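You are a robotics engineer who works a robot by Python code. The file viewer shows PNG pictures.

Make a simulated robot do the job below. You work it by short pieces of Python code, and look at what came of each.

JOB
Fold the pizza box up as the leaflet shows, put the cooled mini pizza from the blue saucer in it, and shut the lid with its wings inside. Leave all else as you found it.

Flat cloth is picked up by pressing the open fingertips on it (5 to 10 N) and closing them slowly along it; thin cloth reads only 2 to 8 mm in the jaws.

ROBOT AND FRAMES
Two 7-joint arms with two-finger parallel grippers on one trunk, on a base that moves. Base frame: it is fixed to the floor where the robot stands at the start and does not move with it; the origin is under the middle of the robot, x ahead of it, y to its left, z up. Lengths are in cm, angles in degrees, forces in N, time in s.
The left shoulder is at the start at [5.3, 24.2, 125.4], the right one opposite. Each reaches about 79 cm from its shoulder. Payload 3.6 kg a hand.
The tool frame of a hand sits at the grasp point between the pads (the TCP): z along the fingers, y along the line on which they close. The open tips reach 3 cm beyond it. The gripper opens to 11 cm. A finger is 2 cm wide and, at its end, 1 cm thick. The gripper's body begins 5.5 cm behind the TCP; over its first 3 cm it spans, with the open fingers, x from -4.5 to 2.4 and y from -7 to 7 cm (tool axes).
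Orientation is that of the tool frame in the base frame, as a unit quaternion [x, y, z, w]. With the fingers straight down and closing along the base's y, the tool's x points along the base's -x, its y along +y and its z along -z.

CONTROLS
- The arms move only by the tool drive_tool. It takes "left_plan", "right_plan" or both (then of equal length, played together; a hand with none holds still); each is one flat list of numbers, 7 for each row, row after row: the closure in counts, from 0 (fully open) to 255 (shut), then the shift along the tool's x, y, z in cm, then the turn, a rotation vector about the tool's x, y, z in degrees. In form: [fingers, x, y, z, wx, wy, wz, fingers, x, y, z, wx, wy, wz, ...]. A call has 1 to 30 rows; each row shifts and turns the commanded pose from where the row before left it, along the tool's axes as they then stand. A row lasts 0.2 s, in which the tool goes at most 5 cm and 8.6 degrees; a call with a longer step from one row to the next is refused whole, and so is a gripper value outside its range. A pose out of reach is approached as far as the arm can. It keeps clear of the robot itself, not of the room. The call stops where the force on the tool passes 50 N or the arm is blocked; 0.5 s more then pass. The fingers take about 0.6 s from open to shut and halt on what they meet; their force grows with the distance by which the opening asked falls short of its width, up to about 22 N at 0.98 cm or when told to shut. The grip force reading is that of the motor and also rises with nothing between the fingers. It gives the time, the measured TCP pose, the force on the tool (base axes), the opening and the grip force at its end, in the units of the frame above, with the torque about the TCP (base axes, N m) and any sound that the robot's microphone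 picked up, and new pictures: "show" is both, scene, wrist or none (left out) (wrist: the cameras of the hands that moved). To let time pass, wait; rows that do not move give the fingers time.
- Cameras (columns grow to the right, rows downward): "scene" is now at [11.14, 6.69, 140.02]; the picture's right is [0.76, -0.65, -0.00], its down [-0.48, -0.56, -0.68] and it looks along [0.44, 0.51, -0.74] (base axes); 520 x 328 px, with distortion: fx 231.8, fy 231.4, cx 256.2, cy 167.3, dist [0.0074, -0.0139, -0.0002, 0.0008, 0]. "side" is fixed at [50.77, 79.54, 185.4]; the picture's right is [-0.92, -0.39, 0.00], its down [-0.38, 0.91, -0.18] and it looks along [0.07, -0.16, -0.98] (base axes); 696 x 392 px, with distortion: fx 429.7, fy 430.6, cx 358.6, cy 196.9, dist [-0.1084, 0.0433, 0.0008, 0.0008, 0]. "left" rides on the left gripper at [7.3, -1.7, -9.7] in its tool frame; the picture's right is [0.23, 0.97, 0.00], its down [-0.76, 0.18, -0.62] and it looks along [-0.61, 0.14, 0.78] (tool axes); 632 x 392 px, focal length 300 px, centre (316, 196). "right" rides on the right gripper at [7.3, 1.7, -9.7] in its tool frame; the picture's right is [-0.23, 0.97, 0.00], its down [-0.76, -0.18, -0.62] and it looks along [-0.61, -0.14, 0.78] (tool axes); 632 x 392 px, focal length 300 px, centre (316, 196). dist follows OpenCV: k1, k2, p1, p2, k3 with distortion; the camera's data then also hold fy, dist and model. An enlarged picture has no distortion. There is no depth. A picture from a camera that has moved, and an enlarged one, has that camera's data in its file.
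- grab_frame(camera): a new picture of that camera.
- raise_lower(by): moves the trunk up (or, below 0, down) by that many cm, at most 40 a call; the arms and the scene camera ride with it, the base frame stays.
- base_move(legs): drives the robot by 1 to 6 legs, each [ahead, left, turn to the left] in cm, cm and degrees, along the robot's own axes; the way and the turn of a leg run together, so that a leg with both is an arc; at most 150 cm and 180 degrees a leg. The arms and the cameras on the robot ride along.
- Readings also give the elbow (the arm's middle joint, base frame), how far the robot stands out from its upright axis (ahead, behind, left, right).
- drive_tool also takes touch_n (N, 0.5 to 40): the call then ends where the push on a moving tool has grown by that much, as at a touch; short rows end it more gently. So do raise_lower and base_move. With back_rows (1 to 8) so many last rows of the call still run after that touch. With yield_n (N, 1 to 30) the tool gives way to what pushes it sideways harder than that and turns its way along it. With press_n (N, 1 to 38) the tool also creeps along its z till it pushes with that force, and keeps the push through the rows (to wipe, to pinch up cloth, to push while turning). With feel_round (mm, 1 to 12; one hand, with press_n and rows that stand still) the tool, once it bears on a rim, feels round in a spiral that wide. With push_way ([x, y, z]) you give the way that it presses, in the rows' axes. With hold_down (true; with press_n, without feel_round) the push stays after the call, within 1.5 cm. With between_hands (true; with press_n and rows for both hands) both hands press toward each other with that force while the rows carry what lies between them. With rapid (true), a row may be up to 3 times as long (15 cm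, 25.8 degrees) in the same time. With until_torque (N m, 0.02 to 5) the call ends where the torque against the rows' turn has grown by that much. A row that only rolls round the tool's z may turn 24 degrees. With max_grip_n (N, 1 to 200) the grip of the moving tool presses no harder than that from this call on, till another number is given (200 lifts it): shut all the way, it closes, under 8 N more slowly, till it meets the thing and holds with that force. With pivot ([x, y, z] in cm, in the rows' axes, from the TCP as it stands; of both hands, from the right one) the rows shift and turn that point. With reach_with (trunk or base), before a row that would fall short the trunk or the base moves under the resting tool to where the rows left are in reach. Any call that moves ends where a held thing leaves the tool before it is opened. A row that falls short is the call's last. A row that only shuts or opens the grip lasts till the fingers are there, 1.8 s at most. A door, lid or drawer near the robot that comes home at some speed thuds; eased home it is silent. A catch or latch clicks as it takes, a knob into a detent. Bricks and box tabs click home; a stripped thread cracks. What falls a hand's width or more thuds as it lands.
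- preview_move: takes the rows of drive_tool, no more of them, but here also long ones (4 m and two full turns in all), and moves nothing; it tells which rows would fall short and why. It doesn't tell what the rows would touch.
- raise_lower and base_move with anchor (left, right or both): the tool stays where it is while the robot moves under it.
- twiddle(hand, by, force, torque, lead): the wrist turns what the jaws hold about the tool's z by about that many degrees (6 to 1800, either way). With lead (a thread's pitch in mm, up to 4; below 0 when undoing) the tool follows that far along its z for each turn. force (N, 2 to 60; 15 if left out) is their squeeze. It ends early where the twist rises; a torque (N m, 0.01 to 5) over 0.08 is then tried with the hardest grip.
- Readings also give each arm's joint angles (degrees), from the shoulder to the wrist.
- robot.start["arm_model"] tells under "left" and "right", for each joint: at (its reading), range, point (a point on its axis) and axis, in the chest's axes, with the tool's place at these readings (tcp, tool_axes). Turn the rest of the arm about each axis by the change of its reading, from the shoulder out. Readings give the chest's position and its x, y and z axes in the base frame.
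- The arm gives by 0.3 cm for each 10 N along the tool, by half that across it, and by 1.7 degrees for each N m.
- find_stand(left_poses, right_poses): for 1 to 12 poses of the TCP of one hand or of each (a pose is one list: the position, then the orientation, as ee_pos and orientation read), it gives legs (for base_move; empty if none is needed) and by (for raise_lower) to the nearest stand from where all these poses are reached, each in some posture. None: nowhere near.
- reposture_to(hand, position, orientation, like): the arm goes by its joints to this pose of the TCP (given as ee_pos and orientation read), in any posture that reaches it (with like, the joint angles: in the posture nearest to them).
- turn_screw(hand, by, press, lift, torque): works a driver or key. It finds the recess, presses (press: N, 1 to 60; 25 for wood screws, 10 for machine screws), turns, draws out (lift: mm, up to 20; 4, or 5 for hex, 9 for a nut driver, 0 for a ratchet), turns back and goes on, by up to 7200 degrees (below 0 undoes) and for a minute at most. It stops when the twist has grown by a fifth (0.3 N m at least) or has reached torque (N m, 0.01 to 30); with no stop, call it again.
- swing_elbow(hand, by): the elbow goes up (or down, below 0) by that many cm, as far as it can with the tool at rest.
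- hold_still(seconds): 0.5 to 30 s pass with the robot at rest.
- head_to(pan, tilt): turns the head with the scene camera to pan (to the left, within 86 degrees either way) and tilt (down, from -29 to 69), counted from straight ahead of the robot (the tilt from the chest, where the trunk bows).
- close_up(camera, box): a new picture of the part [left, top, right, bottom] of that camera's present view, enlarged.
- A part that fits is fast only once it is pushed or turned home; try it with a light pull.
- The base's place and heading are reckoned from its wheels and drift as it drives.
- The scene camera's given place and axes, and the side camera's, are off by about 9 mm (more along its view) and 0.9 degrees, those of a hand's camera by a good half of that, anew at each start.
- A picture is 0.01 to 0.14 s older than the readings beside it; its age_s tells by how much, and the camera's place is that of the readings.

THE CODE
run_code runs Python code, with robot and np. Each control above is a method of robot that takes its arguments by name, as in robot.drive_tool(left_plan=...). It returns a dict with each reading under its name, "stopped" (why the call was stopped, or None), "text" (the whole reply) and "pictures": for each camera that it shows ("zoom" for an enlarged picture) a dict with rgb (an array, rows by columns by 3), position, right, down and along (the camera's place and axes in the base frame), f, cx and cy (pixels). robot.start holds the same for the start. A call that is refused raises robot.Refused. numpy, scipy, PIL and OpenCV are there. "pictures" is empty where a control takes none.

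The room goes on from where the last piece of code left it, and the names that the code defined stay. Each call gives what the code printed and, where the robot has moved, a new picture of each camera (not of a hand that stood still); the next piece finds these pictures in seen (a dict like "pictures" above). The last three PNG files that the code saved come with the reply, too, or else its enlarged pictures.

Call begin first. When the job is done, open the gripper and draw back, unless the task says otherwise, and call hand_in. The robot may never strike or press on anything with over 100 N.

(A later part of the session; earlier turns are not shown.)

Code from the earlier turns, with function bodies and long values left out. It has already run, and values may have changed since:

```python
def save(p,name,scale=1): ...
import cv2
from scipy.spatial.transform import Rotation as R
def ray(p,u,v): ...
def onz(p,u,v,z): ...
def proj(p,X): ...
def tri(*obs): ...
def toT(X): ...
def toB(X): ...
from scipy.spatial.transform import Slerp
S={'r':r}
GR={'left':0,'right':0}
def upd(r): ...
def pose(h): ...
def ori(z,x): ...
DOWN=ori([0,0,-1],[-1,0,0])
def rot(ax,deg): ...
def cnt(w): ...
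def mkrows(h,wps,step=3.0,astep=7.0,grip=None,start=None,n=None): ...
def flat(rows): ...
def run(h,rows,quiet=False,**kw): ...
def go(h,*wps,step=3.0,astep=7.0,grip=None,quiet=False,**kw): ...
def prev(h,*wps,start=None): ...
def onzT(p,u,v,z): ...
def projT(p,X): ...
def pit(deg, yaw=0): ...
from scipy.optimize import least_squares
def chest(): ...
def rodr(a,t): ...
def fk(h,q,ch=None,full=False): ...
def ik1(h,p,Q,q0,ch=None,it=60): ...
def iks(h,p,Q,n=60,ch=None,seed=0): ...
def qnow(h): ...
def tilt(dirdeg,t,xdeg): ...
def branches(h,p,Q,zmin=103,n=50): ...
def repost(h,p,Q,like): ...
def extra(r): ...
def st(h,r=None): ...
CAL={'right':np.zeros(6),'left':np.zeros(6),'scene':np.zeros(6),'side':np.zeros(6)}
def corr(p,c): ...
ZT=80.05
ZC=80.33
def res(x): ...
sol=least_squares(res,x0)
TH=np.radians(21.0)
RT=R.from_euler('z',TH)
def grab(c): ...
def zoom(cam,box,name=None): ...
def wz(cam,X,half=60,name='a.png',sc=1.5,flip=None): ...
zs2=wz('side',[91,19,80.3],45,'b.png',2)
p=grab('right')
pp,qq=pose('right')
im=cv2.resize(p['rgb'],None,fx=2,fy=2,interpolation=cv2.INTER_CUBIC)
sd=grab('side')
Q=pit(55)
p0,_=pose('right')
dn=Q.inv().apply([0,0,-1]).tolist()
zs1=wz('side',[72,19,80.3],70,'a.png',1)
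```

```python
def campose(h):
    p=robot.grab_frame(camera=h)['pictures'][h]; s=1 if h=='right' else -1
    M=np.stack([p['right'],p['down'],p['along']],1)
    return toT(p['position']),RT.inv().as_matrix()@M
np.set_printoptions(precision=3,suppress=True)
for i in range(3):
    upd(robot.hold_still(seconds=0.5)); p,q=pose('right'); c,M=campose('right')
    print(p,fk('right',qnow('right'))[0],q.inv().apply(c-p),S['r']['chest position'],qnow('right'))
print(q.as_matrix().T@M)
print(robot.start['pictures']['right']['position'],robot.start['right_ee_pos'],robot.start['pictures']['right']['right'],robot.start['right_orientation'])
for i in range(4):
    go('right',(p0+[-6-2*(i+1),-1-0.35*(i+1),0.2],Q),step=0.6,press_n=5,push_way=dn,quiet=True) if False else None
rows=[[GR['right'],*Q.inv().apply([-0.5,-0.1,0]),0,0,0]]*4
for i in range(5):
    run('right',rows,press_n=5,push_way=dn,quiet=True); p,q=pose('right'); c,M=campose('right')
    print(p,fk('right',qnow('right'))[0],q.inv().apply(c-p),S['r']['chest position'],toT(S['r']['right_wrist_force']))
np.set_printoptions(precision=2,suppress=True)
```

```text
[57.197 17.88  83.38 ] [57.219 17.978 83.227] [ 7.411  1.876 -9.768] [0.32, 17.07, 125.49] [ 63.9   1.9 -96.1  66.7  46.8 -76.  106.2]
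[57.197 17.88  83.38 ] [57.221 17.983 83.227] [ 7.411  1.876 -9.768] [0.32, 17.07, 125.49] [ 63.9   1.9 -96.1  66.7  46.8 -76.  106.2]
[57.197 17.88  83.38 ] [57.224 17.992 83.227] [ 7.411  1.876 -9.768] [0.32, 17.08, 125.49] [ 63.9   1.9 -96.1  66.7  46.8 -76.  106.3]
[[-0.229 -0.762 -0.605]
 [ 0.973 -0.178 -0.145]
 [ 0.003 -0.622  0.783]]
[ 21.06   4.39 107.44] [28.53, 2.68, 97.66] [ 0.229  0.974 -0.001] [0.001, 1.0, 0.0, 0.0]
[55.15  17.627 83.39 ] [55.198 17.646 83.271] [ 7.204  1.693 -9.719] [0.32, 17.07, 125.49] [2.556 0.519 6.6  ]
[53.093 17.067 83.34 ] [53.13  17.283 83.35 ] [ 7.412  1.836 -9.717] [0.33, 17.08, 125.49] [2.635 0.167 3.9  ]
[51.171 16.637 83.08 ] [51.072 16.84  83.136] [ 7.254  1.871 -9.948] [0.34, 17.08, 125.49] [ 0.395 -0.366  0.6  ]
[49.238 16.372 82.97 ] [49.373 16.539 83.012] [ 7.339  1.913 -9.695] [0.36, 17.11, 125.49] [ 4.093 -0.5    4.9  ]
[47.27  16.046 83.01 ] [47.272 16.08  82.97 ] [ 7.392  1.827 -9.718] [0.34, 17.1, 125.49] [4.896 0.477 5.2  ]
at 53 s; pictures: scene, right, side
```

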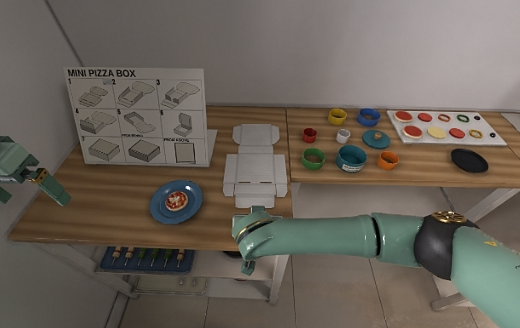

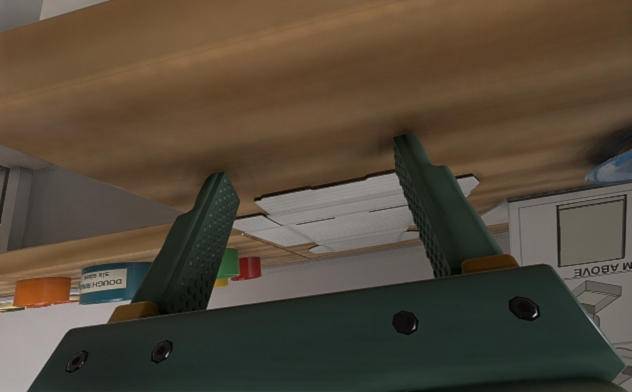

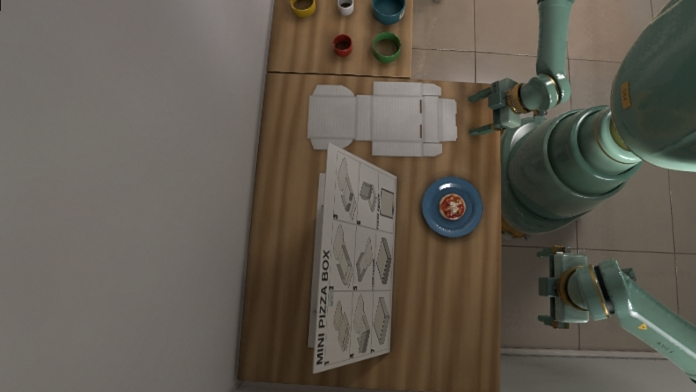

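```python
SAMP={'left':[],'right':[]}
def rawpose(h):
    r=S['r']; return toT(r[h+'_ee_pos']), RT.inv()*R.from_quat(r[h+'_orientation'])
def samp(h):
    p,q=rawpose(h); c,M=campose(h); SAMP[h].append((q.inv().apply(c-p),q.inv()*R.from_matrix(M))); return c,M
run('right',[[GR['right'],*Q.inv().apply([0,0,2]),0,0,0]]*2)
c0=None
for i in range(8):
    d=np.array([1.0,0,0])*(1 if i%4<2 else -1)
    run('right',[[GR['right'],*Q.inv().apply(d),0,0,0]],quiet=True)
    c,M=samp('right'); print(np.round(c,3).tolist(),rawpose('right')[0].round(3).tolist())
print(np.mean([s[0] for s in SAMP['right']],0),np.std([s[0] for s in SAMP['right']],0))
```

```text
r t=53.9 p=[47.02 16.03 87.  ] z=[ 0.57 -0.   -0.82] x=[-0.82  0.   -0.57] F=[ 0.33  0.3  -0.6 ] w=7.96 gf=0.1 
[36.584, 17.898, 90.56] [47.997, 16.013, 86.78]
[37.553, 17.773, 90.73] [49.109, 16.036, 86.91]
[36.475, 17.726, 90.51] [48.11, 16.002, 86.87]
[35.485, 17.881, 90.58] [47.238, 16.101, 86.85]
[36.43, 17.861, 90.59] [48.05, 16.153, 86.84]
[37.395, 17.833, 90.72] [49.0, 16.003, 86.95]
[36.438, 17.879, 90.7] [48.119, 16.137, 86.83]
[35.616, 17.638, 90.57] [47.136, 16.033, 86.79]
[ 7.33  1.73 -9.75] [0.09 0.09 0.07]
at 59 s; pictures: scene, right, side
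```

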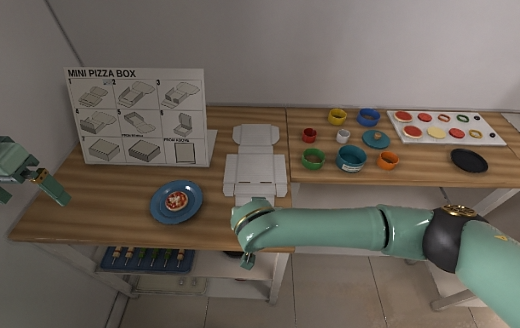

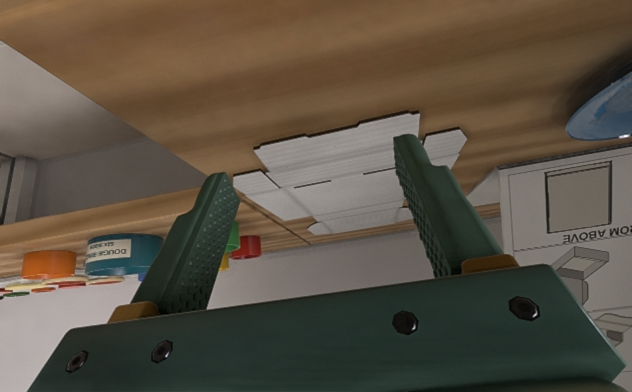

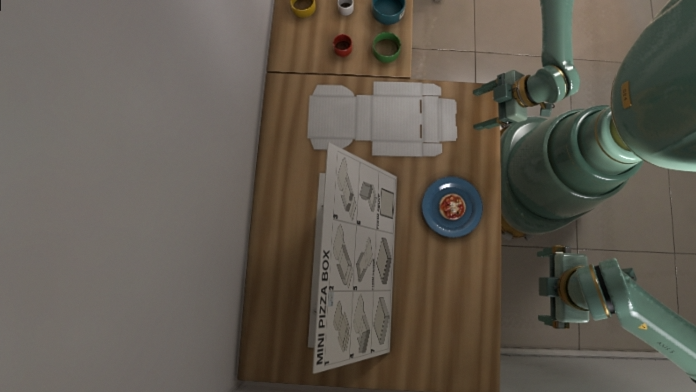

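```python
CMD={h:rawpose(h) for h in('left','right')}
def pose(h): return CMD[h][0].copy(),CMD[h][1]
def integ(pq,rows):
    p,q=pq; p=p.copy()
    for r_ in rows: p=p+q.apply(r_[1:4]); q=q*R.from_rotvec(np.radians(r_[4:7]))
    return p,q
def blend(h,pred,trust=True):
    pm,qm=rawpose(h); p,q=pred; F=toT(S['r'][h+'_wrist_force'])
    d=pm-p; dq=(qm*q.inv()).as_rotvec()
    if not trust: CMD[h]=(pm-0.02*F*(np.linalg.norm(F)>3),qm); return
    if np.linalg.norm(F)>3: CMD[h]=(p,q); return
    k=0.25 if np.linalg.norm(d)<0.45 else 1; ka=0.25 if np.degrees(np.linalg.norm(dq))<1.5 else 1
    CMD[h]=(p+k*d,R.from_rotvec(ka*dq)*q)
def st(h):
    r=S['r']; p,q=rawpose(h); M=q.as_matrix()
    print(f"{h[0]} t={r['time_s']} p={p} cmd={CMD[h][0]} z={M[:,2]} x={M[:,0]} F={toT(r[h+'_wrist_force'])} w={r[h+'_width']} gf={r[h+'_finger_force']}", 'STOP' if r['stopped'] else '')
def run(h,rows,quiet=False,**kw):
    for i in range(0,len(rows),30):
        ch=rows[i:i+30]; r=upd(robot.drive_tool(**{h+'_plan':flat(ch)},**kw)); GR[h]=ch[-1][0]; extra(r)
        blend(h,integ(CMD[h],ch),not(r['stopped'] or 'press_n' in kw or 'yield_n' in kw))
        if r['stopped']: break
    if not quiet: st(h)
    return r
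def run2(rl,rr,quiet=False,**kw):
    n=max(len(rl),len(rr))
    rl=rl+[[rl[-1][0] if rl else GR['left'],0,0,0,0,0,0]]*(n-len(rl)); rr=rr+[[rr[-1][0] if rr else GR['right'],0,0,0,0,0,0]]*(n-len(rr))
    for i in range(0,n,30):
        a,b=rl[i:i+30],rr[i:i+30]; r=upd(robot.drive_tool(left_plan=flat(a),right_plan=flat(b),**kw)); extra(r)
        for h,ch in(('left',a),('right',b)): GR[h]=ch[-1][0]; blend(h,integ(CMD[h],ch),not(r['stopped'] or 'press_n' in kw))
        if r['stopped']: break
    if not quiet: st('left'); st('right')
    return r
def sync():
    for h in CMD: CMD[h]=rawpose(h)
# box model: origin base centre, x toward lid, top surface z=0 ; hinge HZ below top
HZ=-0.15
def PAN():
    d={}
    d['base']=(None,None,None,[(-6.6,-6.15),(6.6,-6.15),(6.6,6.15),(-6.6,6.15)])
    for s,n in((1,'L'),(-1,'R')):
        d['slot'+n]=('base',(0,0),(1,0),[(-6.23,1.5*s),(-5.78,1.5*s),(-5.78,5.15*s),(-6.23,5.15*s)])
        d['side'+n]=('base',(0,6.15*s),(s,0),[(-6.43,6.15*s),(6.27,6.15*s),(6.27,10*s),(-6.43,10*s)])
        d['ear'+n]=('side'+n,(-6.43,0),(0,1),[(-6.43,6.47*s),(-6.43,9.8*s),(-9.4,9.8*s),(-11.35,8.85*s),(-11.35,6.47*s)])
    d['front']=('base',(-6.6,0),(0,1),[(-6.6,-6.25),(-6.6,6.25),(-10.67,6.25),(-10.67,-6.25)])
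    d['strip']=('front',(-10.67,0),(0,1),[(-10.67,-5.87),(-10.67,5.87),(-11.2,5.85),(-11.2,-5.85)])
    d['inner']=('strip',(-11.2,0),(0,1),[(-11.2,-5.85),(-11.2,5.85),(-14.95,5.55),(-14.95,5.1),(-15.25,4.9),(-15.25,1.8),(-14.95,1.6),(-14.95,-1.6),(-15.25,-1.8),(-15.25,-4.9),(-14.95,-5.1),(-14.95,-5.55)])
    d['back']=('base',(6.6,0),(0,-1),[(6.6,-6.1),(6.6,6.1),(10.6,6.1),(10.6,-6.1)])
    d['lid']=('back',(10.6,0),(0,-1),[(10.6,-5.75),(10.6,5.75),(22.8,5.75),(22.8,-5.75)])
    for s,n in((1,'L'),(-1,'R')):
        d['wing'+n]=('lid',(0,5.75*s),(s,0),[(11.2,5.75*s),(11.4,6.5*s),(12.45,7.65*s),(14.6,8.75*s),(20.95,8.75*s),(22.1,5.75*s)])
    return d
PANS=PAN()
BOX=dict(u=67,v=17,yaw=0,z=ZC)
def frames(B):
    F={}
    for k,(par,o,ax,poly) in PANS.items():
        if par is None: F[k]=(rot('z',B['yaw']).as_matrix(),np.array([B['u'],B['v'],B['z']])); continue
        Rp,tp=F[par]; o3=np.array([o[0],o[1],HZ]); Ri=rodr(np.array([ax[0],ax[1],0.]),np.radians(B.get(k,0)))
        F[k]=(Rp@Ri,tp+Rp@(o3-Ri@o3))
    return F
def bp(k,x,y,z=0,B=None):
    Rm,t=frames(B or BOX)[k]; return Rm@np.array([x,y,z])+t
def over(p,name='a.png',B=None,col=(255,0,0),keys=None,zs=(0,)):
    B=B or BOX; im=p['rgb'].copy(); F=frames(B)
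    for k,(par,o,ax,poly) in PANS.items():
        if keys and k not in keys: continue
        for zz in zs:
            X=np.array([F[k][0]@np.array([x,y,zz])+F[k][1] for x,y in poly])
            if ((toB(X)-p['position'])@p['along']).min()<1: continue
            uv=projT(p,X); cv2.polylines(im,[np.round(uv*16).astype(np.int32)],True,col,1,cv2.LINE_AA,4)
    save(im,name); return im
def fitB(obs,free,B=None):
    B=dict(B or BOX)
    def f(x):
        Bx=dict(B,**dict(zip(free,x))); F=frames(Bx); e=[]
        for p,k,xyz,uv in obs:
            X=F[k][0]@np.array(list(xyz)+[0]*(3-len(xyz)),float)+F[k][1]; e+=list(projT(p,X)[0]-uv)
        return np.array(e)
    s=least_squares(f,[B.get(k,0) for k in free]); B.update({k:round(float(v),2) for k,v in zip(free,s.x)}); print({k:B[k] for k in free},'res',s.fun.round(0)); return B
zs1=wz('side',[70,17,80.3],50,'a.png',1.5)
```

```text
at 59 s; pictures: a.png
```

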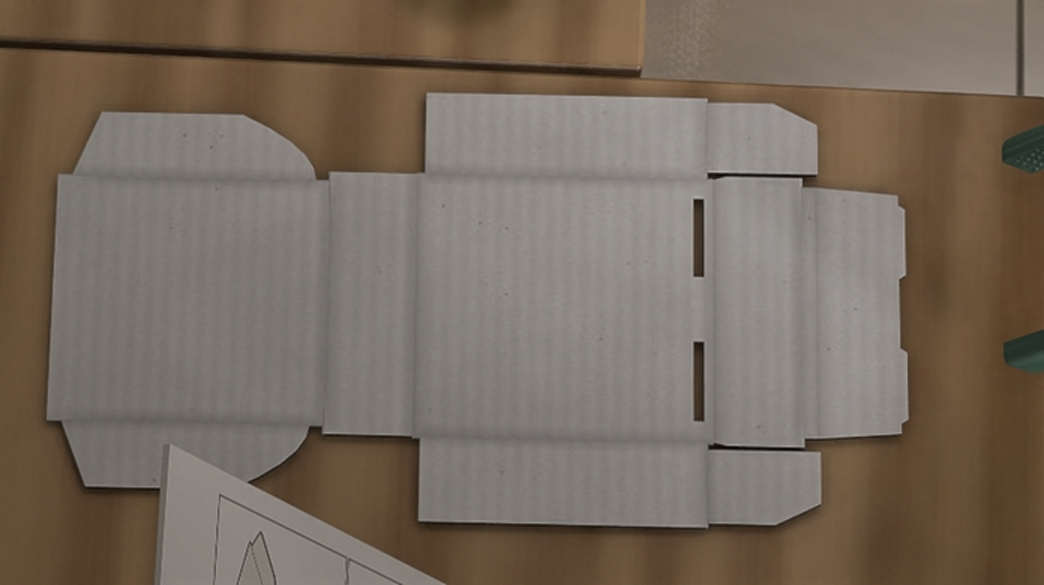

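```python
BOX=fitB([(zs1,'sideR',(6.27,-10),(426,93)),(zs1,'sideR',(-6.43,-10),(707,99)),(zs1,'sideL',(6.27,10),(419,521)),(zs1,'sideL',(-6.43,10),(708,526)),(zs1,'lid',(22.8,5.75),(47,419))],['u','v','yaw'])
Q=pit(72,BOX['yaw']); c=bp('base',-7.2,0)
t=c+[-0.0,0,3*np.sin(np.radians(72))+np.cos(np.radians(72))]
go('right',(t+[-2,0,4],Q,cnt(8)),(t+[0,0,1],Q))
go('right',(t+[0,0,-1],Q),step=0.2,touch_n=3)
p0,_=pose('right'); dn=Q.inv().apply([0,0,-1]).tolist()
Q1=pit(72,0); tgt=np.array([52-7.2,14.7,p0[2]])
sl=Slerp([0,1],R.concatenate([Q,Q1]))
go('right',(p0,Q),(p0,Q),(p0+(tgt-p0)*0.6,sl(0.6)),step=0.5,press_n=5,push_way=dn)
zs1=wz('side',[62,15,80.3],55,'a.png',1.5)
```

```text
{'u': 68.01, 'v': 17.35, 'yaw': 1.42} res [ 0. -0.  0. -1. -0. -0.  0.  1. -0.  1.]
r t=60.6 p=[60.95 17.21 84.46] cmd=[60.85 17.18 84.48] z=[ 0.31  0.01 -0.95] x=[-0.95 -0.03 -0.31] F=[-0.01 -0.32 -1.2 ] w=7.96 gf=0.1 
   >> stopped in row 8 (right hand): the force on the tool changed by as much as was asked; the commanded pose now lies on the row's line, as far along as the tool got
r t=62.6 p=[60.77 17.36 83.42] cmd=[60.77 17.36 83.42] z=[ 0.31  0.01 -0.95] x=[-0.95 -0.03 -0.31] F=[-1.18 -0.3   1.6 ] w=7.97 gf=0.1 STOP
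r t=67.4 p=[51.07 15.93 83.46] cmd=[51.02 15.93 83.31] z=[ 0.31  0.   -0.95] x=[-0.95 -0.   -0.31] F=[ 2.53 -0.11  7.6 ] w=7.96 gf=0.1
at 67 s; pictures: scene, right, side, a.png
```

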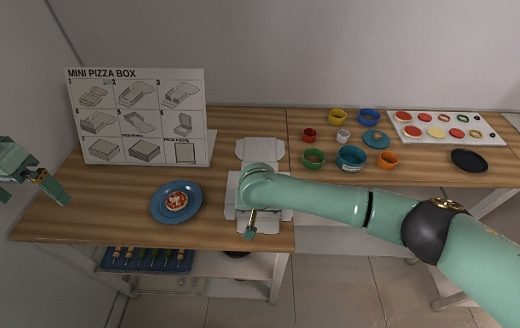

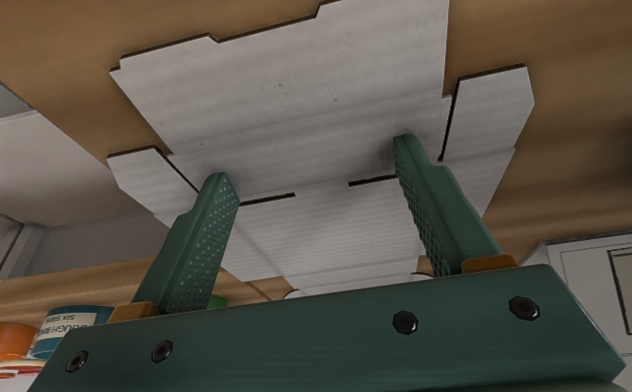

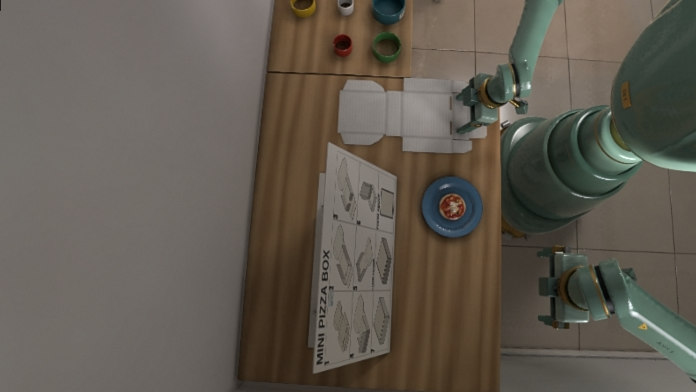

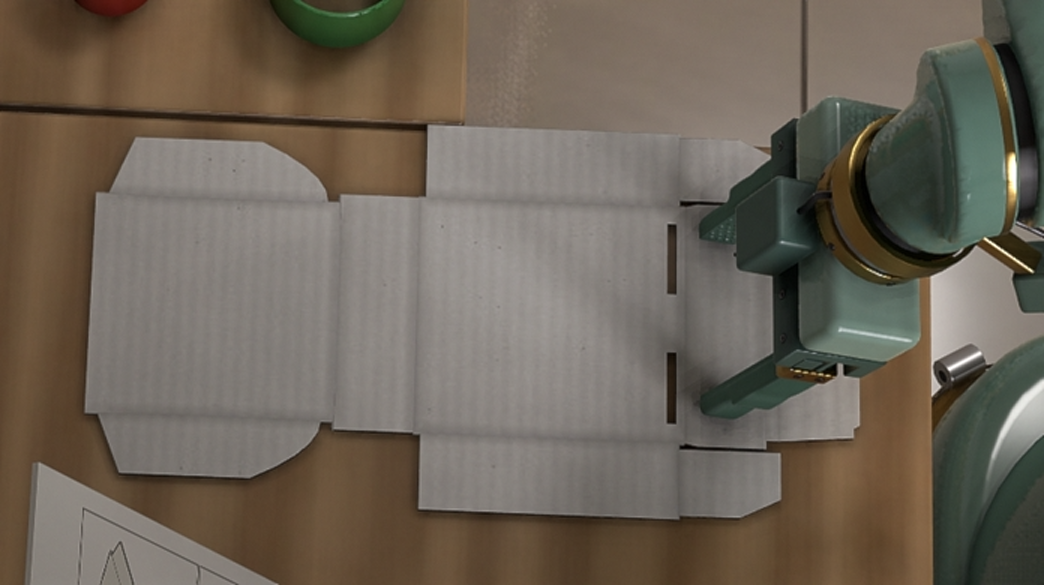

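```python
p0,Q=pose('right'); dn=Q.inv().apply([0,0,-1]).tolist()
go('right',(p0+[-8.3,-1.9,0],Q1),step=0.5,press_n=5,push_way=dn)
p0,Q=pose('right')
go('right',(p0+[0,0,5],Q1),([42,0,97],tilt(0,0,180)))
zs1=wz('side',[57,15,80.3],55,'a.png',1.5)
```

```text
r t=71.4 p=[42.85 14.08 83.49] cmd=[42.84 14.06 83.42] z=[ 0.31  0.   -0.95] x=[-0.95 -0.   -0.31] F=[0.55 0.86 3.3 ] w=7.97 gf=0.2 
r t=73.4 p=[41.81 -0.06 96.85] cmd=[41.95 -0.01 96.96] z=[-0.01  0.01 -1.  ] x=[-1.    0.    0.01] F=[ 0.1  -0.57  0.3 ] w=7.96 gf=0.0
at 73 s; pictures: scene, right, side, a.png
```

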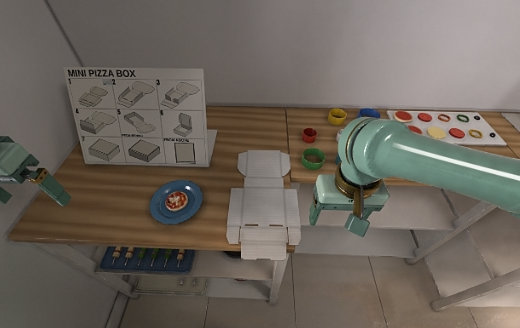

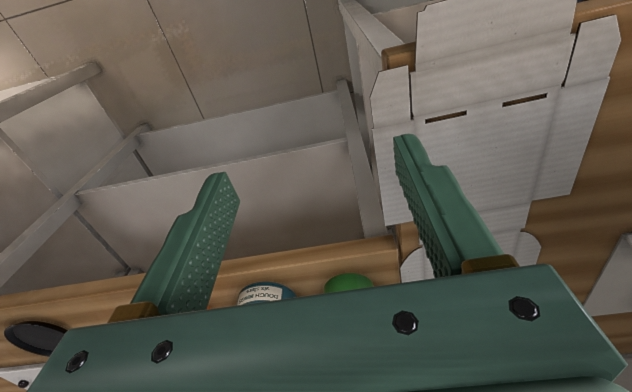

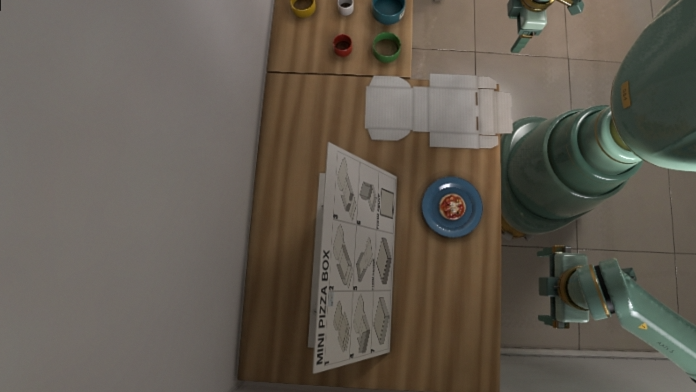

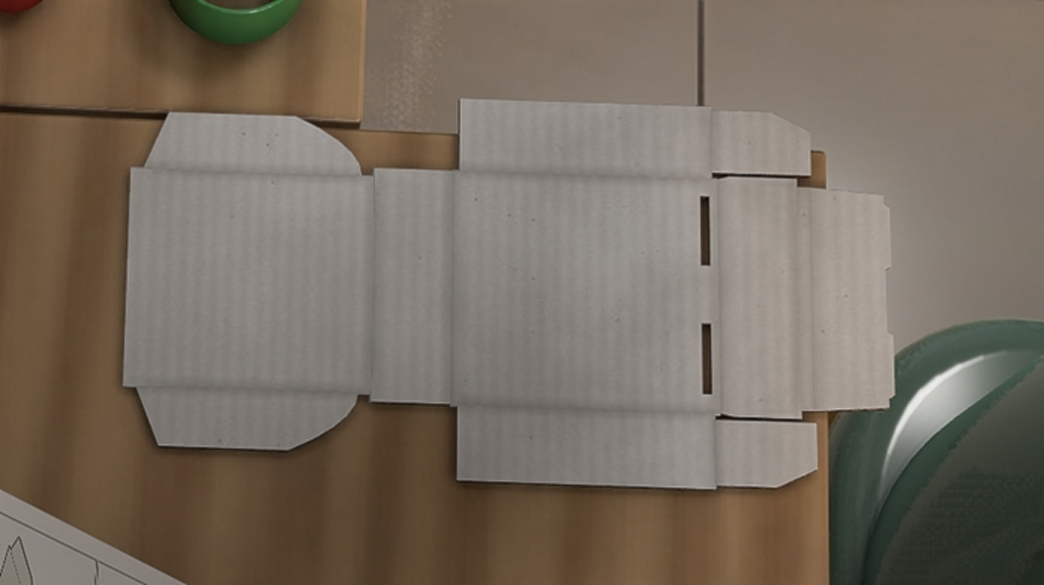

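```python
BOX=fitB([(zs1,'sideR',(6.27,-10),(460,98)),(zs1,'sideR',(-6.43,-10),(711,106)),(zs1,'sideL',(6.27,10),(457,480)),(zs1,'sideL',(-6.43,10),(717,489)),(zs1,'lid',(22.8,5.75),(123,385)),(zs1,'lid',(22.8,-5.75),(131,167))],['u','v','yaw'])
zh=wz('scene',[55,14,80.3],66,None,2); over(zh,'c.png')
go('right',([38,-12,100],DOWN))
sync()
go('left',([44,30,100],DOWN),([44,17,95],DOWN)); zl1=wz('left',[50,14,80],130,None); over(zl1,'a.png')
go('left',([51,22,93],tilt(0,0,90))); zl2=wz('left',[51,14,80],150,None); over(zl2,'b.png')
```

```text
{'u': 53.45, 'v': 14.36, 'yaw': 0.7} res [ 0.  0.  0.  0.  0. -0. -1. -1.  0.  1. -0. -0.]
r t=74.8 p=[ 37.95 -12.06 100.08] cmd=[ 37.99 -12.02 100.02] z=[-0.01 -0.   -1.  ] x=[-1.    0.    0.01] F=[ 0.47 -0.18  0.5 ] w=7.96 gf=0.0 
l t=78.4 p=[43.97 17.11 94.88] cmd=[43.99 17.03 94.97] z=[-0.  0. -1.] x=[-1.  0.  0.] F=[ 0.69 -0.16  0.  ] w=11.01 gf=0.0 
l t=81.5 p=[51.24 21.99 92.99] cmd=[51.06 22.   93.  ] z=[ 0. -0. -1.] x=[ 0.  1. -0.] F=[-0.44 -0.58 -0.5 ] w=11.01 gf=0.0
at 82 s; pictures: scene, right, left, side, c.png, a.png, b.png
```

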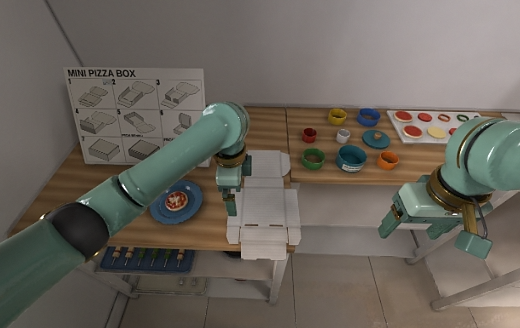

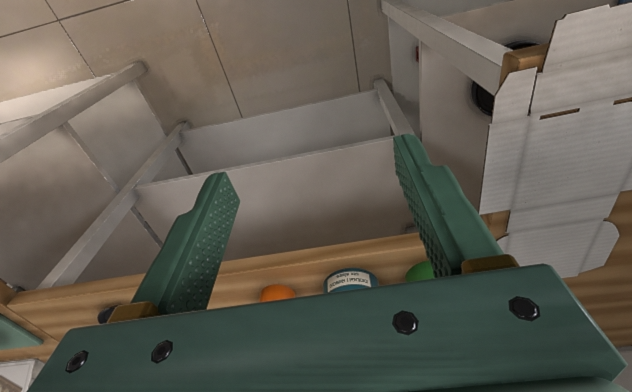

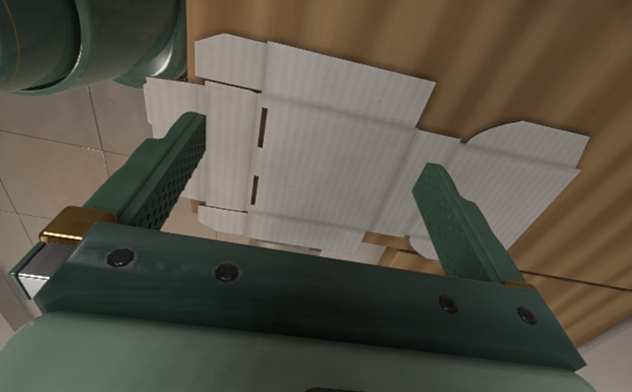

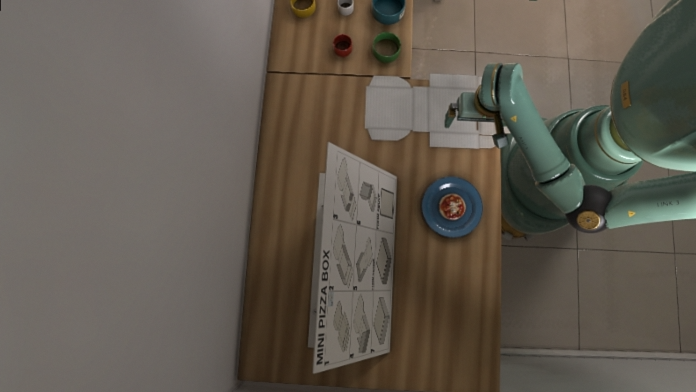

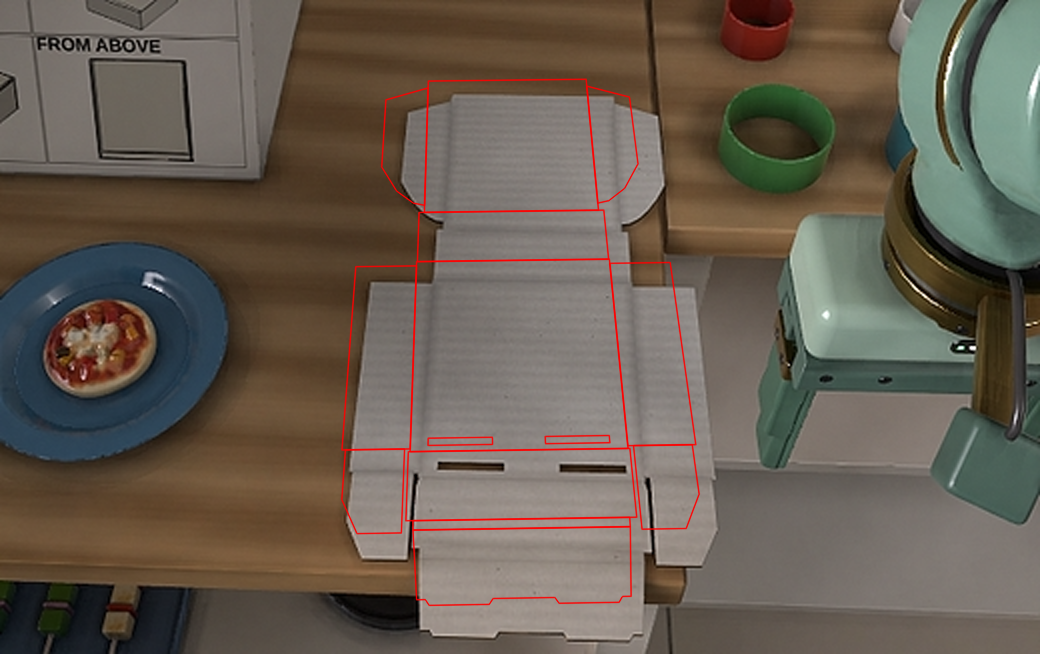

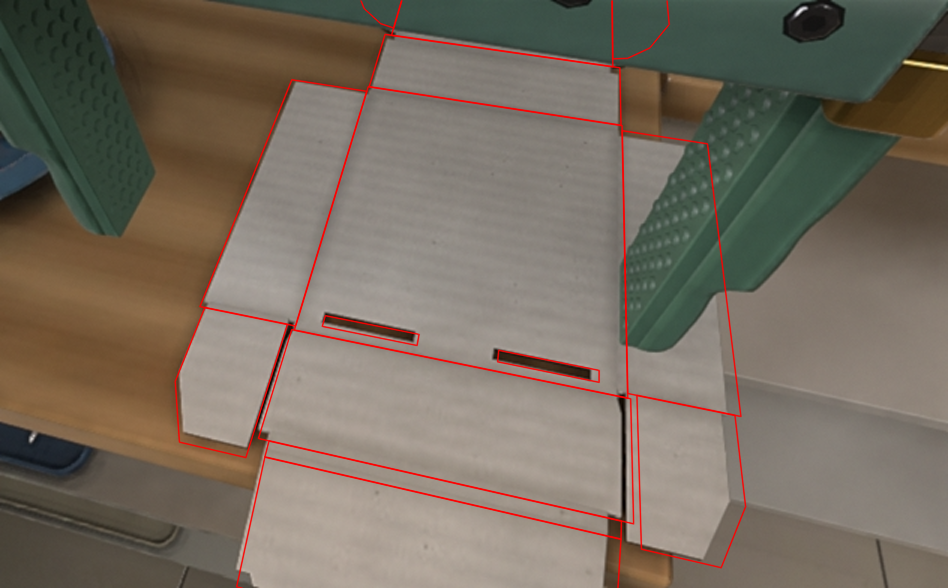

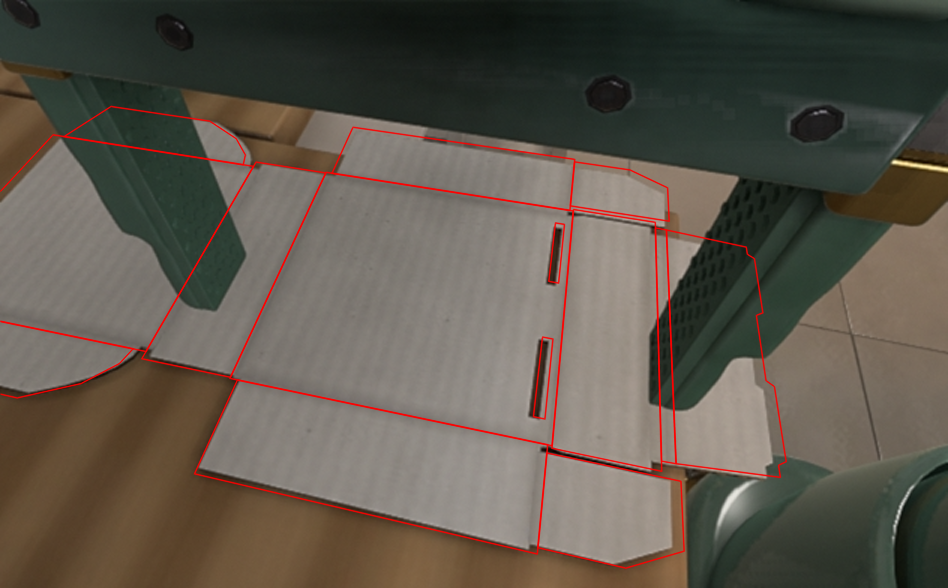

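```python
def calib(obs,prior):
    def f(c):
        e=[]
        for p,pl in obs:
            pc=corr(p,c)
            for xy,uv in pl: e+=list((projT(pc,bp('base',*xy) if len(xy)==2 else xy)[0]-uv)/2)
        return np.r_[e,c/prior]
    s=least_squares(f,np.zeros(6)); print(s.x,(s.fun*2).round(0)); return s.x
pl=grab('left'); pp,qq=pose('left')
CAL['left']=calib([(zl1,[((6.27,10),(293,82)),((-9.4,9.8),(180,372)),((-11.35,8.85),(182,432)),((-11.35,6.47),(246,446)),((-11.35,-6.47),(627,540)),((-11.35,-8.85),(703,558)),((-9.4,-9.8),(729,502)),((-5.78,5.15),(324,312)),((-5.78,-5.15),(592,369)),((10.6,6.1),(387,38))]),
(zl2,[((6.27,10),(199,468)),((-6.43,10),(530,547)),((-9.4,9.8),(615,564)),((-11.35,8.85),(672,546)),((-11.35,6.47),(670,479)),((-5.78,-5.15),(555,227)),((-5.78,5.15),(529,415)),((10.6,6.1),(150,354))]),
(pl,[(pp+qq.apply([0.9,-5.5,3]),(206,114)),(pp+qq.apply([-0.9,-5.5,3]),(205,150)),(pp+qq.apply([0.9,5.5,3]),(428,163)),(pp+qq.apply([-.9,5.5,3]),(412,190))])],0.5)
CAL['scene']=calib([(zh,[((6.27,10),(370,282)),((6.27,-10),(695,288)),((22.8,5.75),(452,95)),((22.8,-5.75),(613,97)),((-11.35,8.85),(361,557)),((-11.35,6.47),(407,558)),((-11.35,-8.85),(701,566)),((-11.35,-6.47),(655,564)),((-5.78,5.15),(438,462)),((-5.78,-5.15),(626,465))])],1.0)
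z=wz('right',[50,10,80],150,None); over(z,'a.png')
z=wz('left',[51,14,80],150,None); over(z,'b.png')
```

```text
[-0.15 -0.01 -0.72 -0.14  0.32 -0.6 ] [ 2. -0. -2.  2. -1.  1. -0.  2.  1.  2.  2.  2.  2. -0.  0.  0. -2. -1.
 -0.  0. -0. -3. -1. -1. -0. -3. -0. -1.  0. -1. -2. -1. -1. -1. -1. -1.
  1. -0.  1. -3. -3. -2. -2. -2. -1. -0. -3. -1.  1. -2.]
[ 0.33 -0.25  1.63  0.7  -1.35 -1.79] [ 1. -0. -2.  0. -0. -0. -0.  0.  1.  1.  0.  1.  0. -1.  1.  0.  0. -1.
 -1.  0.  1. -1.  3.  1. -3. -4.]
at 82 s; pictures: a.png, b.png
```

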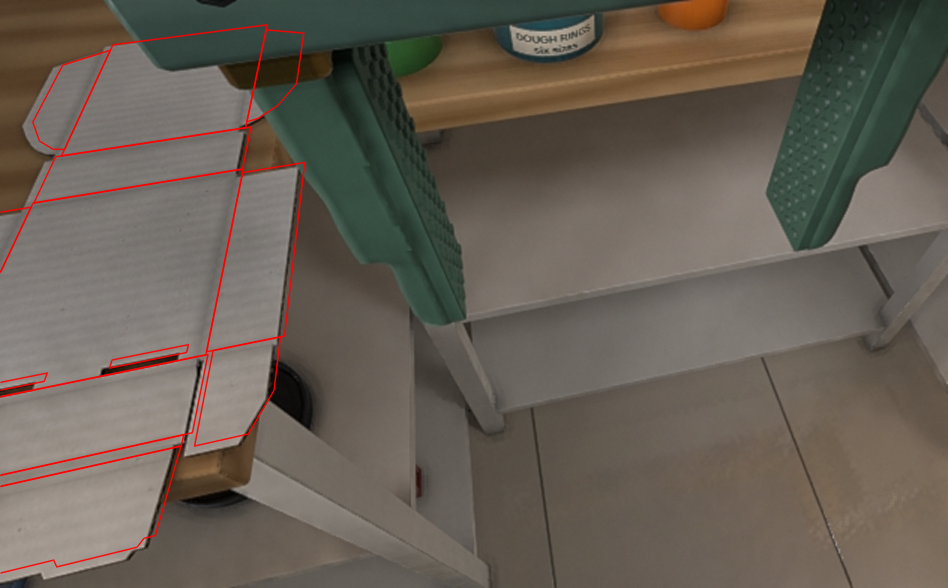

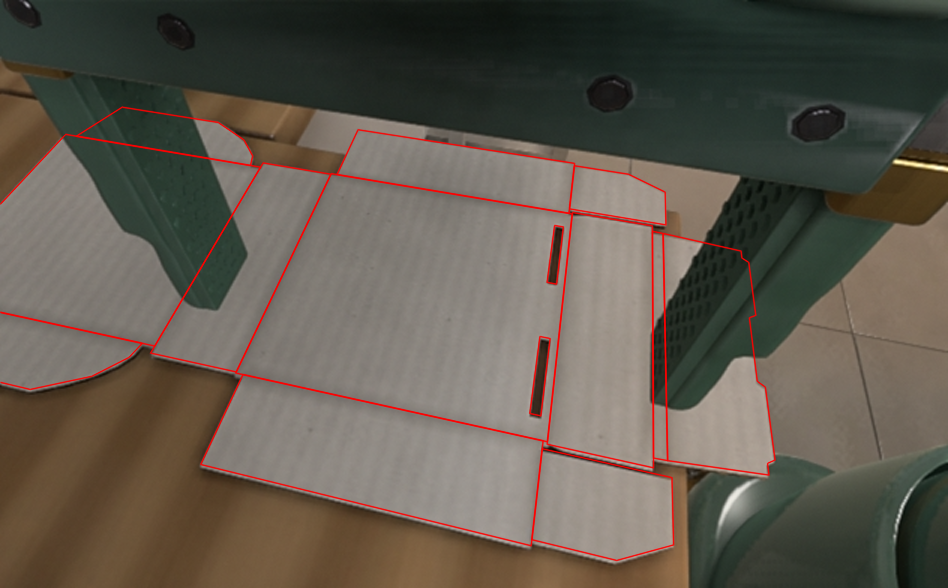

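```python
def tcp_for(C,Q,off): return np.array(C,float)-Q.apply(off)
def hold(h,C,Q,w=8,N=12,pre=2.0):
    t=tcp_for(C,Q,[1,0,3])
    go(h,(t+[0,0,pre+2],Q,cnt(w)),(t+[0,0,0.7],Q),quiet=True)
    go(h,(t+[0,0,-1],Q),step=0.2,touch_n=3,quiet=True)
    return run(h,[[GR[h],0,0,0,0,0,0]]*8,press_n=N,push_way=Q.inv().apply([0,0,-1]).tolist(),hold_down=True)
QL=rot('z',BOX['yaw'])*tilt(-90,25,90)
hold('left',bp('base',0,1.0),QL)
QR=rot('z',BOX['yaw'])*tilt(90,45,-90)
def arcR(al,rad=2.7,x=-1.5):
    a=np.radians(al); return tcp_for(bp('base',x,-6.15-rad*np.cos(a),HZ+rad*np.sin(a)),QR,[-1,0,3])
print(arcR(-50,3.6))
prev('right',([48,-8,90],QR),(arcR(-45,4)+[0,-3,0],QR),(arcR(0),QR),(arcR(120),QR))
go('right',([48,-8,90],QR,255),(arcR(-40,3.6)+[0,-3,0],QR),(arcR(-40,3.6),QR))
st('left')
z=wz('right',bp('base',0,-7),150,None); over(z,'a.png')
```

```text
>> stopped in row 6 (left hand): the force on the tool changed by as much as was asked; the commanded pose now lies on the row's line, as far along as the tool got
l t=86.6 p=[53.5  15.69 83.33] cmd=[53.57 15.65 83.09] z=[ 0.01 -0.43 -0.9 ] x=[-0.01  0.9  -0.43] F=[-3.73  2.29 12.1 ] w=8.04 gf=0.2 
[52.09  3.05 78.84]
every row is in reach
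r t=91.3 p=[52.19  2.81 79.12] cmd=[52.12  2.66 79.24] z=[-0.01  0.71 -0.71] x=[ 0.01 -0.71 -0.71] F=[-0.24  0.2   0.1 ] w=0.0 gf=17.0 
l t=91.3 p=[53.51 15.69 83.33] cmd=[53.57 15.65 83.09] z=[ 0.01 -0.43 -0.9 ] x=[-0.01  0.9  -0.43] F=[-3.08  2.58 11.4 ] w=8.04 gf=0.0
at 91 s; pictures: scene, right, left, side, a.png
```

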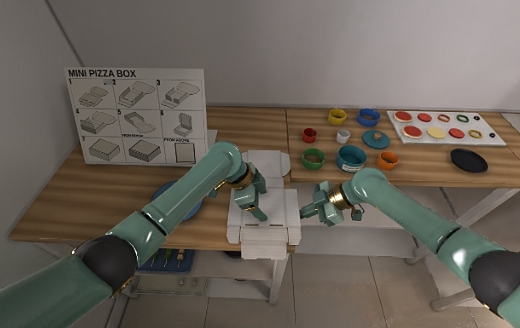

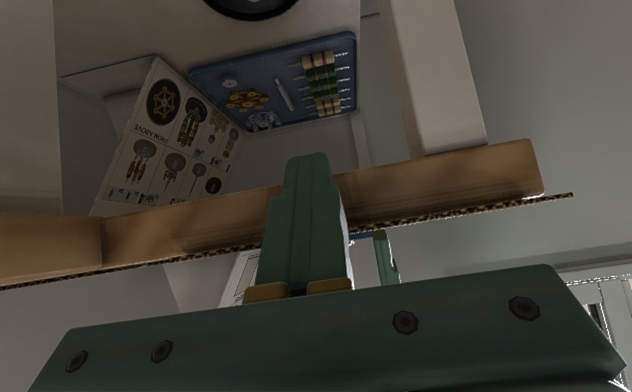

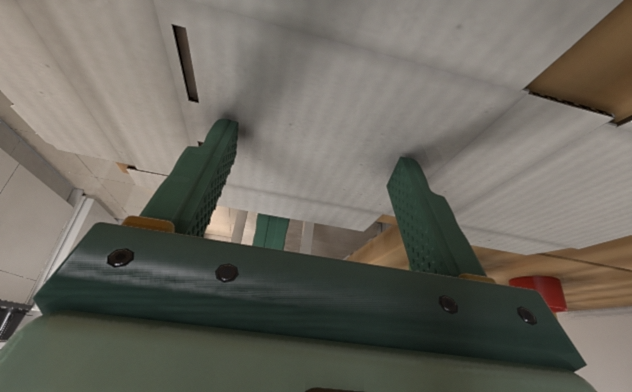

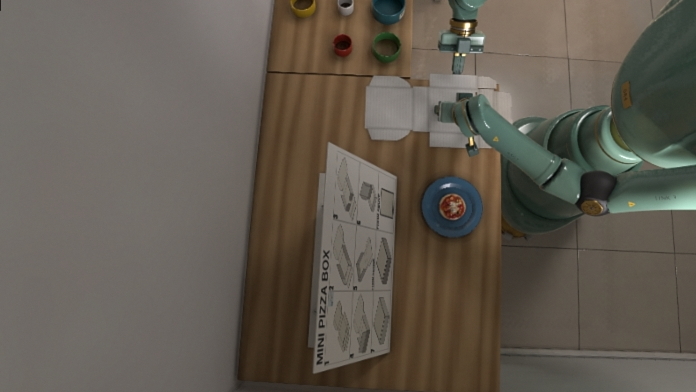

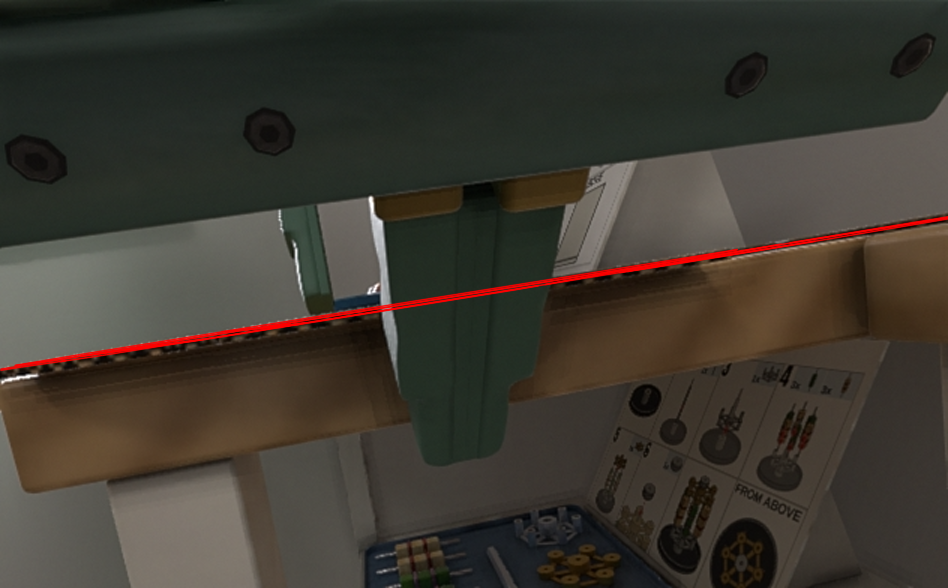

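```python
def goF(h,*wps,step=0.6,astep=5,still=4,label='',**kw):
    rows=mkrows(h,wps,step,astep); rows+=[[rows[-1][0],0,0,0,0,0,0]]*still
    r=run(h,rows,quiet=True,**kw); o='left' if h=='right' else 'right'
    print(label,h[0],rawpose(h)[0],'F',toT(r[h+'_wrist_force']),'other F',toT(r[o+'_wrist_force']),'STOP' if r['stopped'] else ''); return r
for al in (-15,5,25,45,70,88):
    r=goF('right',(arcR(al,2.8),QR),label=al)
print(r['text'])
z=wz('scene',bp('base',0,-5),35,None,2); over(z,'a.png',dict(BOX,sideR=91))
```

```text
-15 r [51.98  2.69 80.85] F [ 0.43 -0.27 -1.4 ] other F [-3.09  1.72 11.7 ] 
5 r [52.13  2.43 81.56] F [-0.69 -1.24 -4.  ] other F [-2.59  2.17 11.6 ] 
25 r [52.1   2.78 82.67] F [-0.06 -0.73 -3.7 ] other F [-1.13  0.11 12.1 ] 
45 r [52.    3.31 83.44] F [ 0.65 -1.64 -3.7 ] other F [-0.75  0.83 12.3 ] 
70 r [51.92  4.28 83.96] F [-0.33 -3.94 -2.3 ] other F [-0.32  1.95 10.3 ] 
88 r [51.97  4.77 84.18] F [-0.5  -4.09 -1.6 ] other F [-1.06  1.16 12.8 ] 
time_s: 99.4
left_ee_pos: [44.3, 33.94, 83.3]
left_orientation: [0.547, 0.809, -0.121, 0.181]
left_wrist_force: [-1.4, 0.7, 12.8]
left_mean force: [-1.33, 1.78, 11.63]
left_still pressing with: 12
left_moment: [-0.03, 0.17, -0.04]
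left_width: 8.04
left_finger_force: 0.1
left_joint angles: [42.4, 2.8, -40.9, 64.6, 73.6, -93.3, -27.8]
left_elbow: [13.12, 47.3, 101.95]
right_ee_pos: [46.81, 23.08, 84.18]
right_orientation: [0.765, -0.52, -0.314, -0.215]
right_wrist_force: [1.0, -4.0, -1.6]
right_mean force: [1.99, -4.2, -0.95]
right_moment: [-0.07, -0.02, 0.03]
right_width: 0.0
right_finger_force: 17.3
right_joint angles: [46.3, 30.4, -59.4, 72.1, 113.2, -69.1, -54.5]
right_elbow: [33.96, -10.79, 105.07]
right joints allow a turn about the tool's z of: [260.0, -120.0]
trunk travel left (down, up): [-37.0, 39.4]
robot x, y, heading: [-2.72, 15.68, 20.8]
stands out: [56.1, 30.4, 31.2, 45.6]
chest position: [0.25, 16.89, 125.67]
chest axes: [[0.9313, 0.3526, -0.0918], [-0.354, 0.9352, 0.0003], [0.086, 0.0322, 0.9958]]
head pan, tilt: [0.0, 50.0]
at 99 s; pictures: scene, right, side, a.png
```

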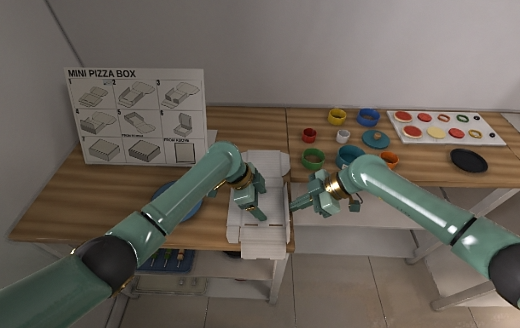

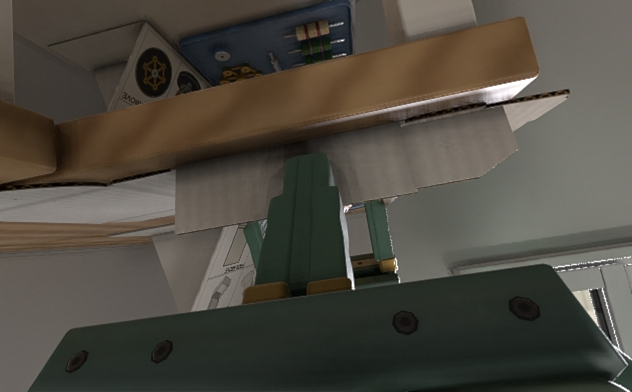

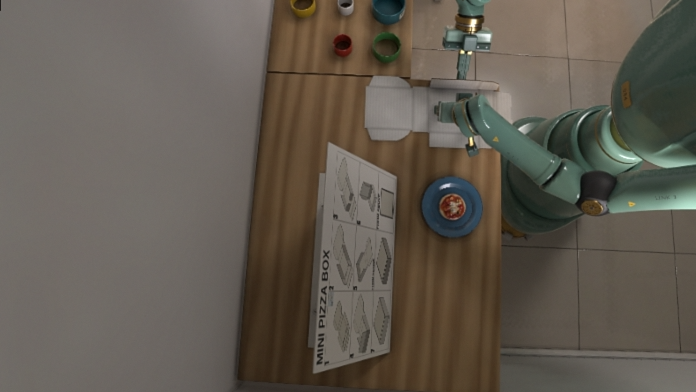

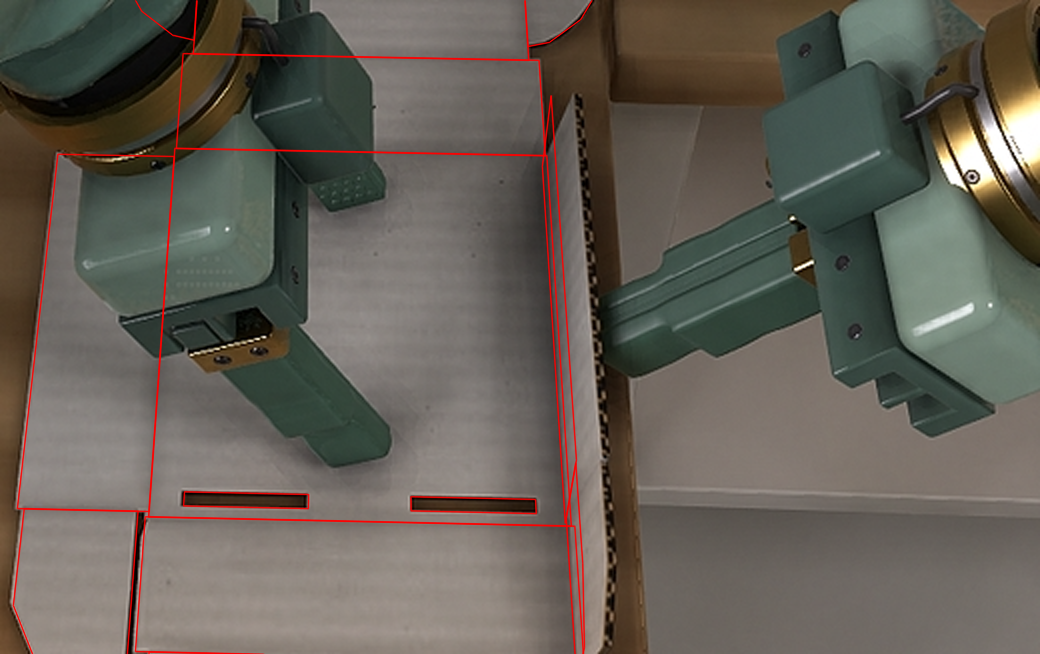

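```python
B1=fitB([(z,'sideR',(6.27,-10),(575,96))],['sideR'],dict(BOX,sideR=80))
zr=wz('right',bp('base',0,-6,2),150,None); over(zr,'b.png',B1,zs=(-0.3,))
goF('right',(arcR(88,2.8)+[0,-4.5,0],QR))
z=wz('scene',bp('base',0,-5),35,None,2); over(z,'a.png',B1)
```

```text
{'sideR': 79.49} res [-0.  0.]
 r [51.95  0.7  84.32] F [ 0.1  -0.57 -0.4 ] other F [-1.11  1.28 11.  ]
at 102 s; pictures: scene, right, side, b.png, a.png
```

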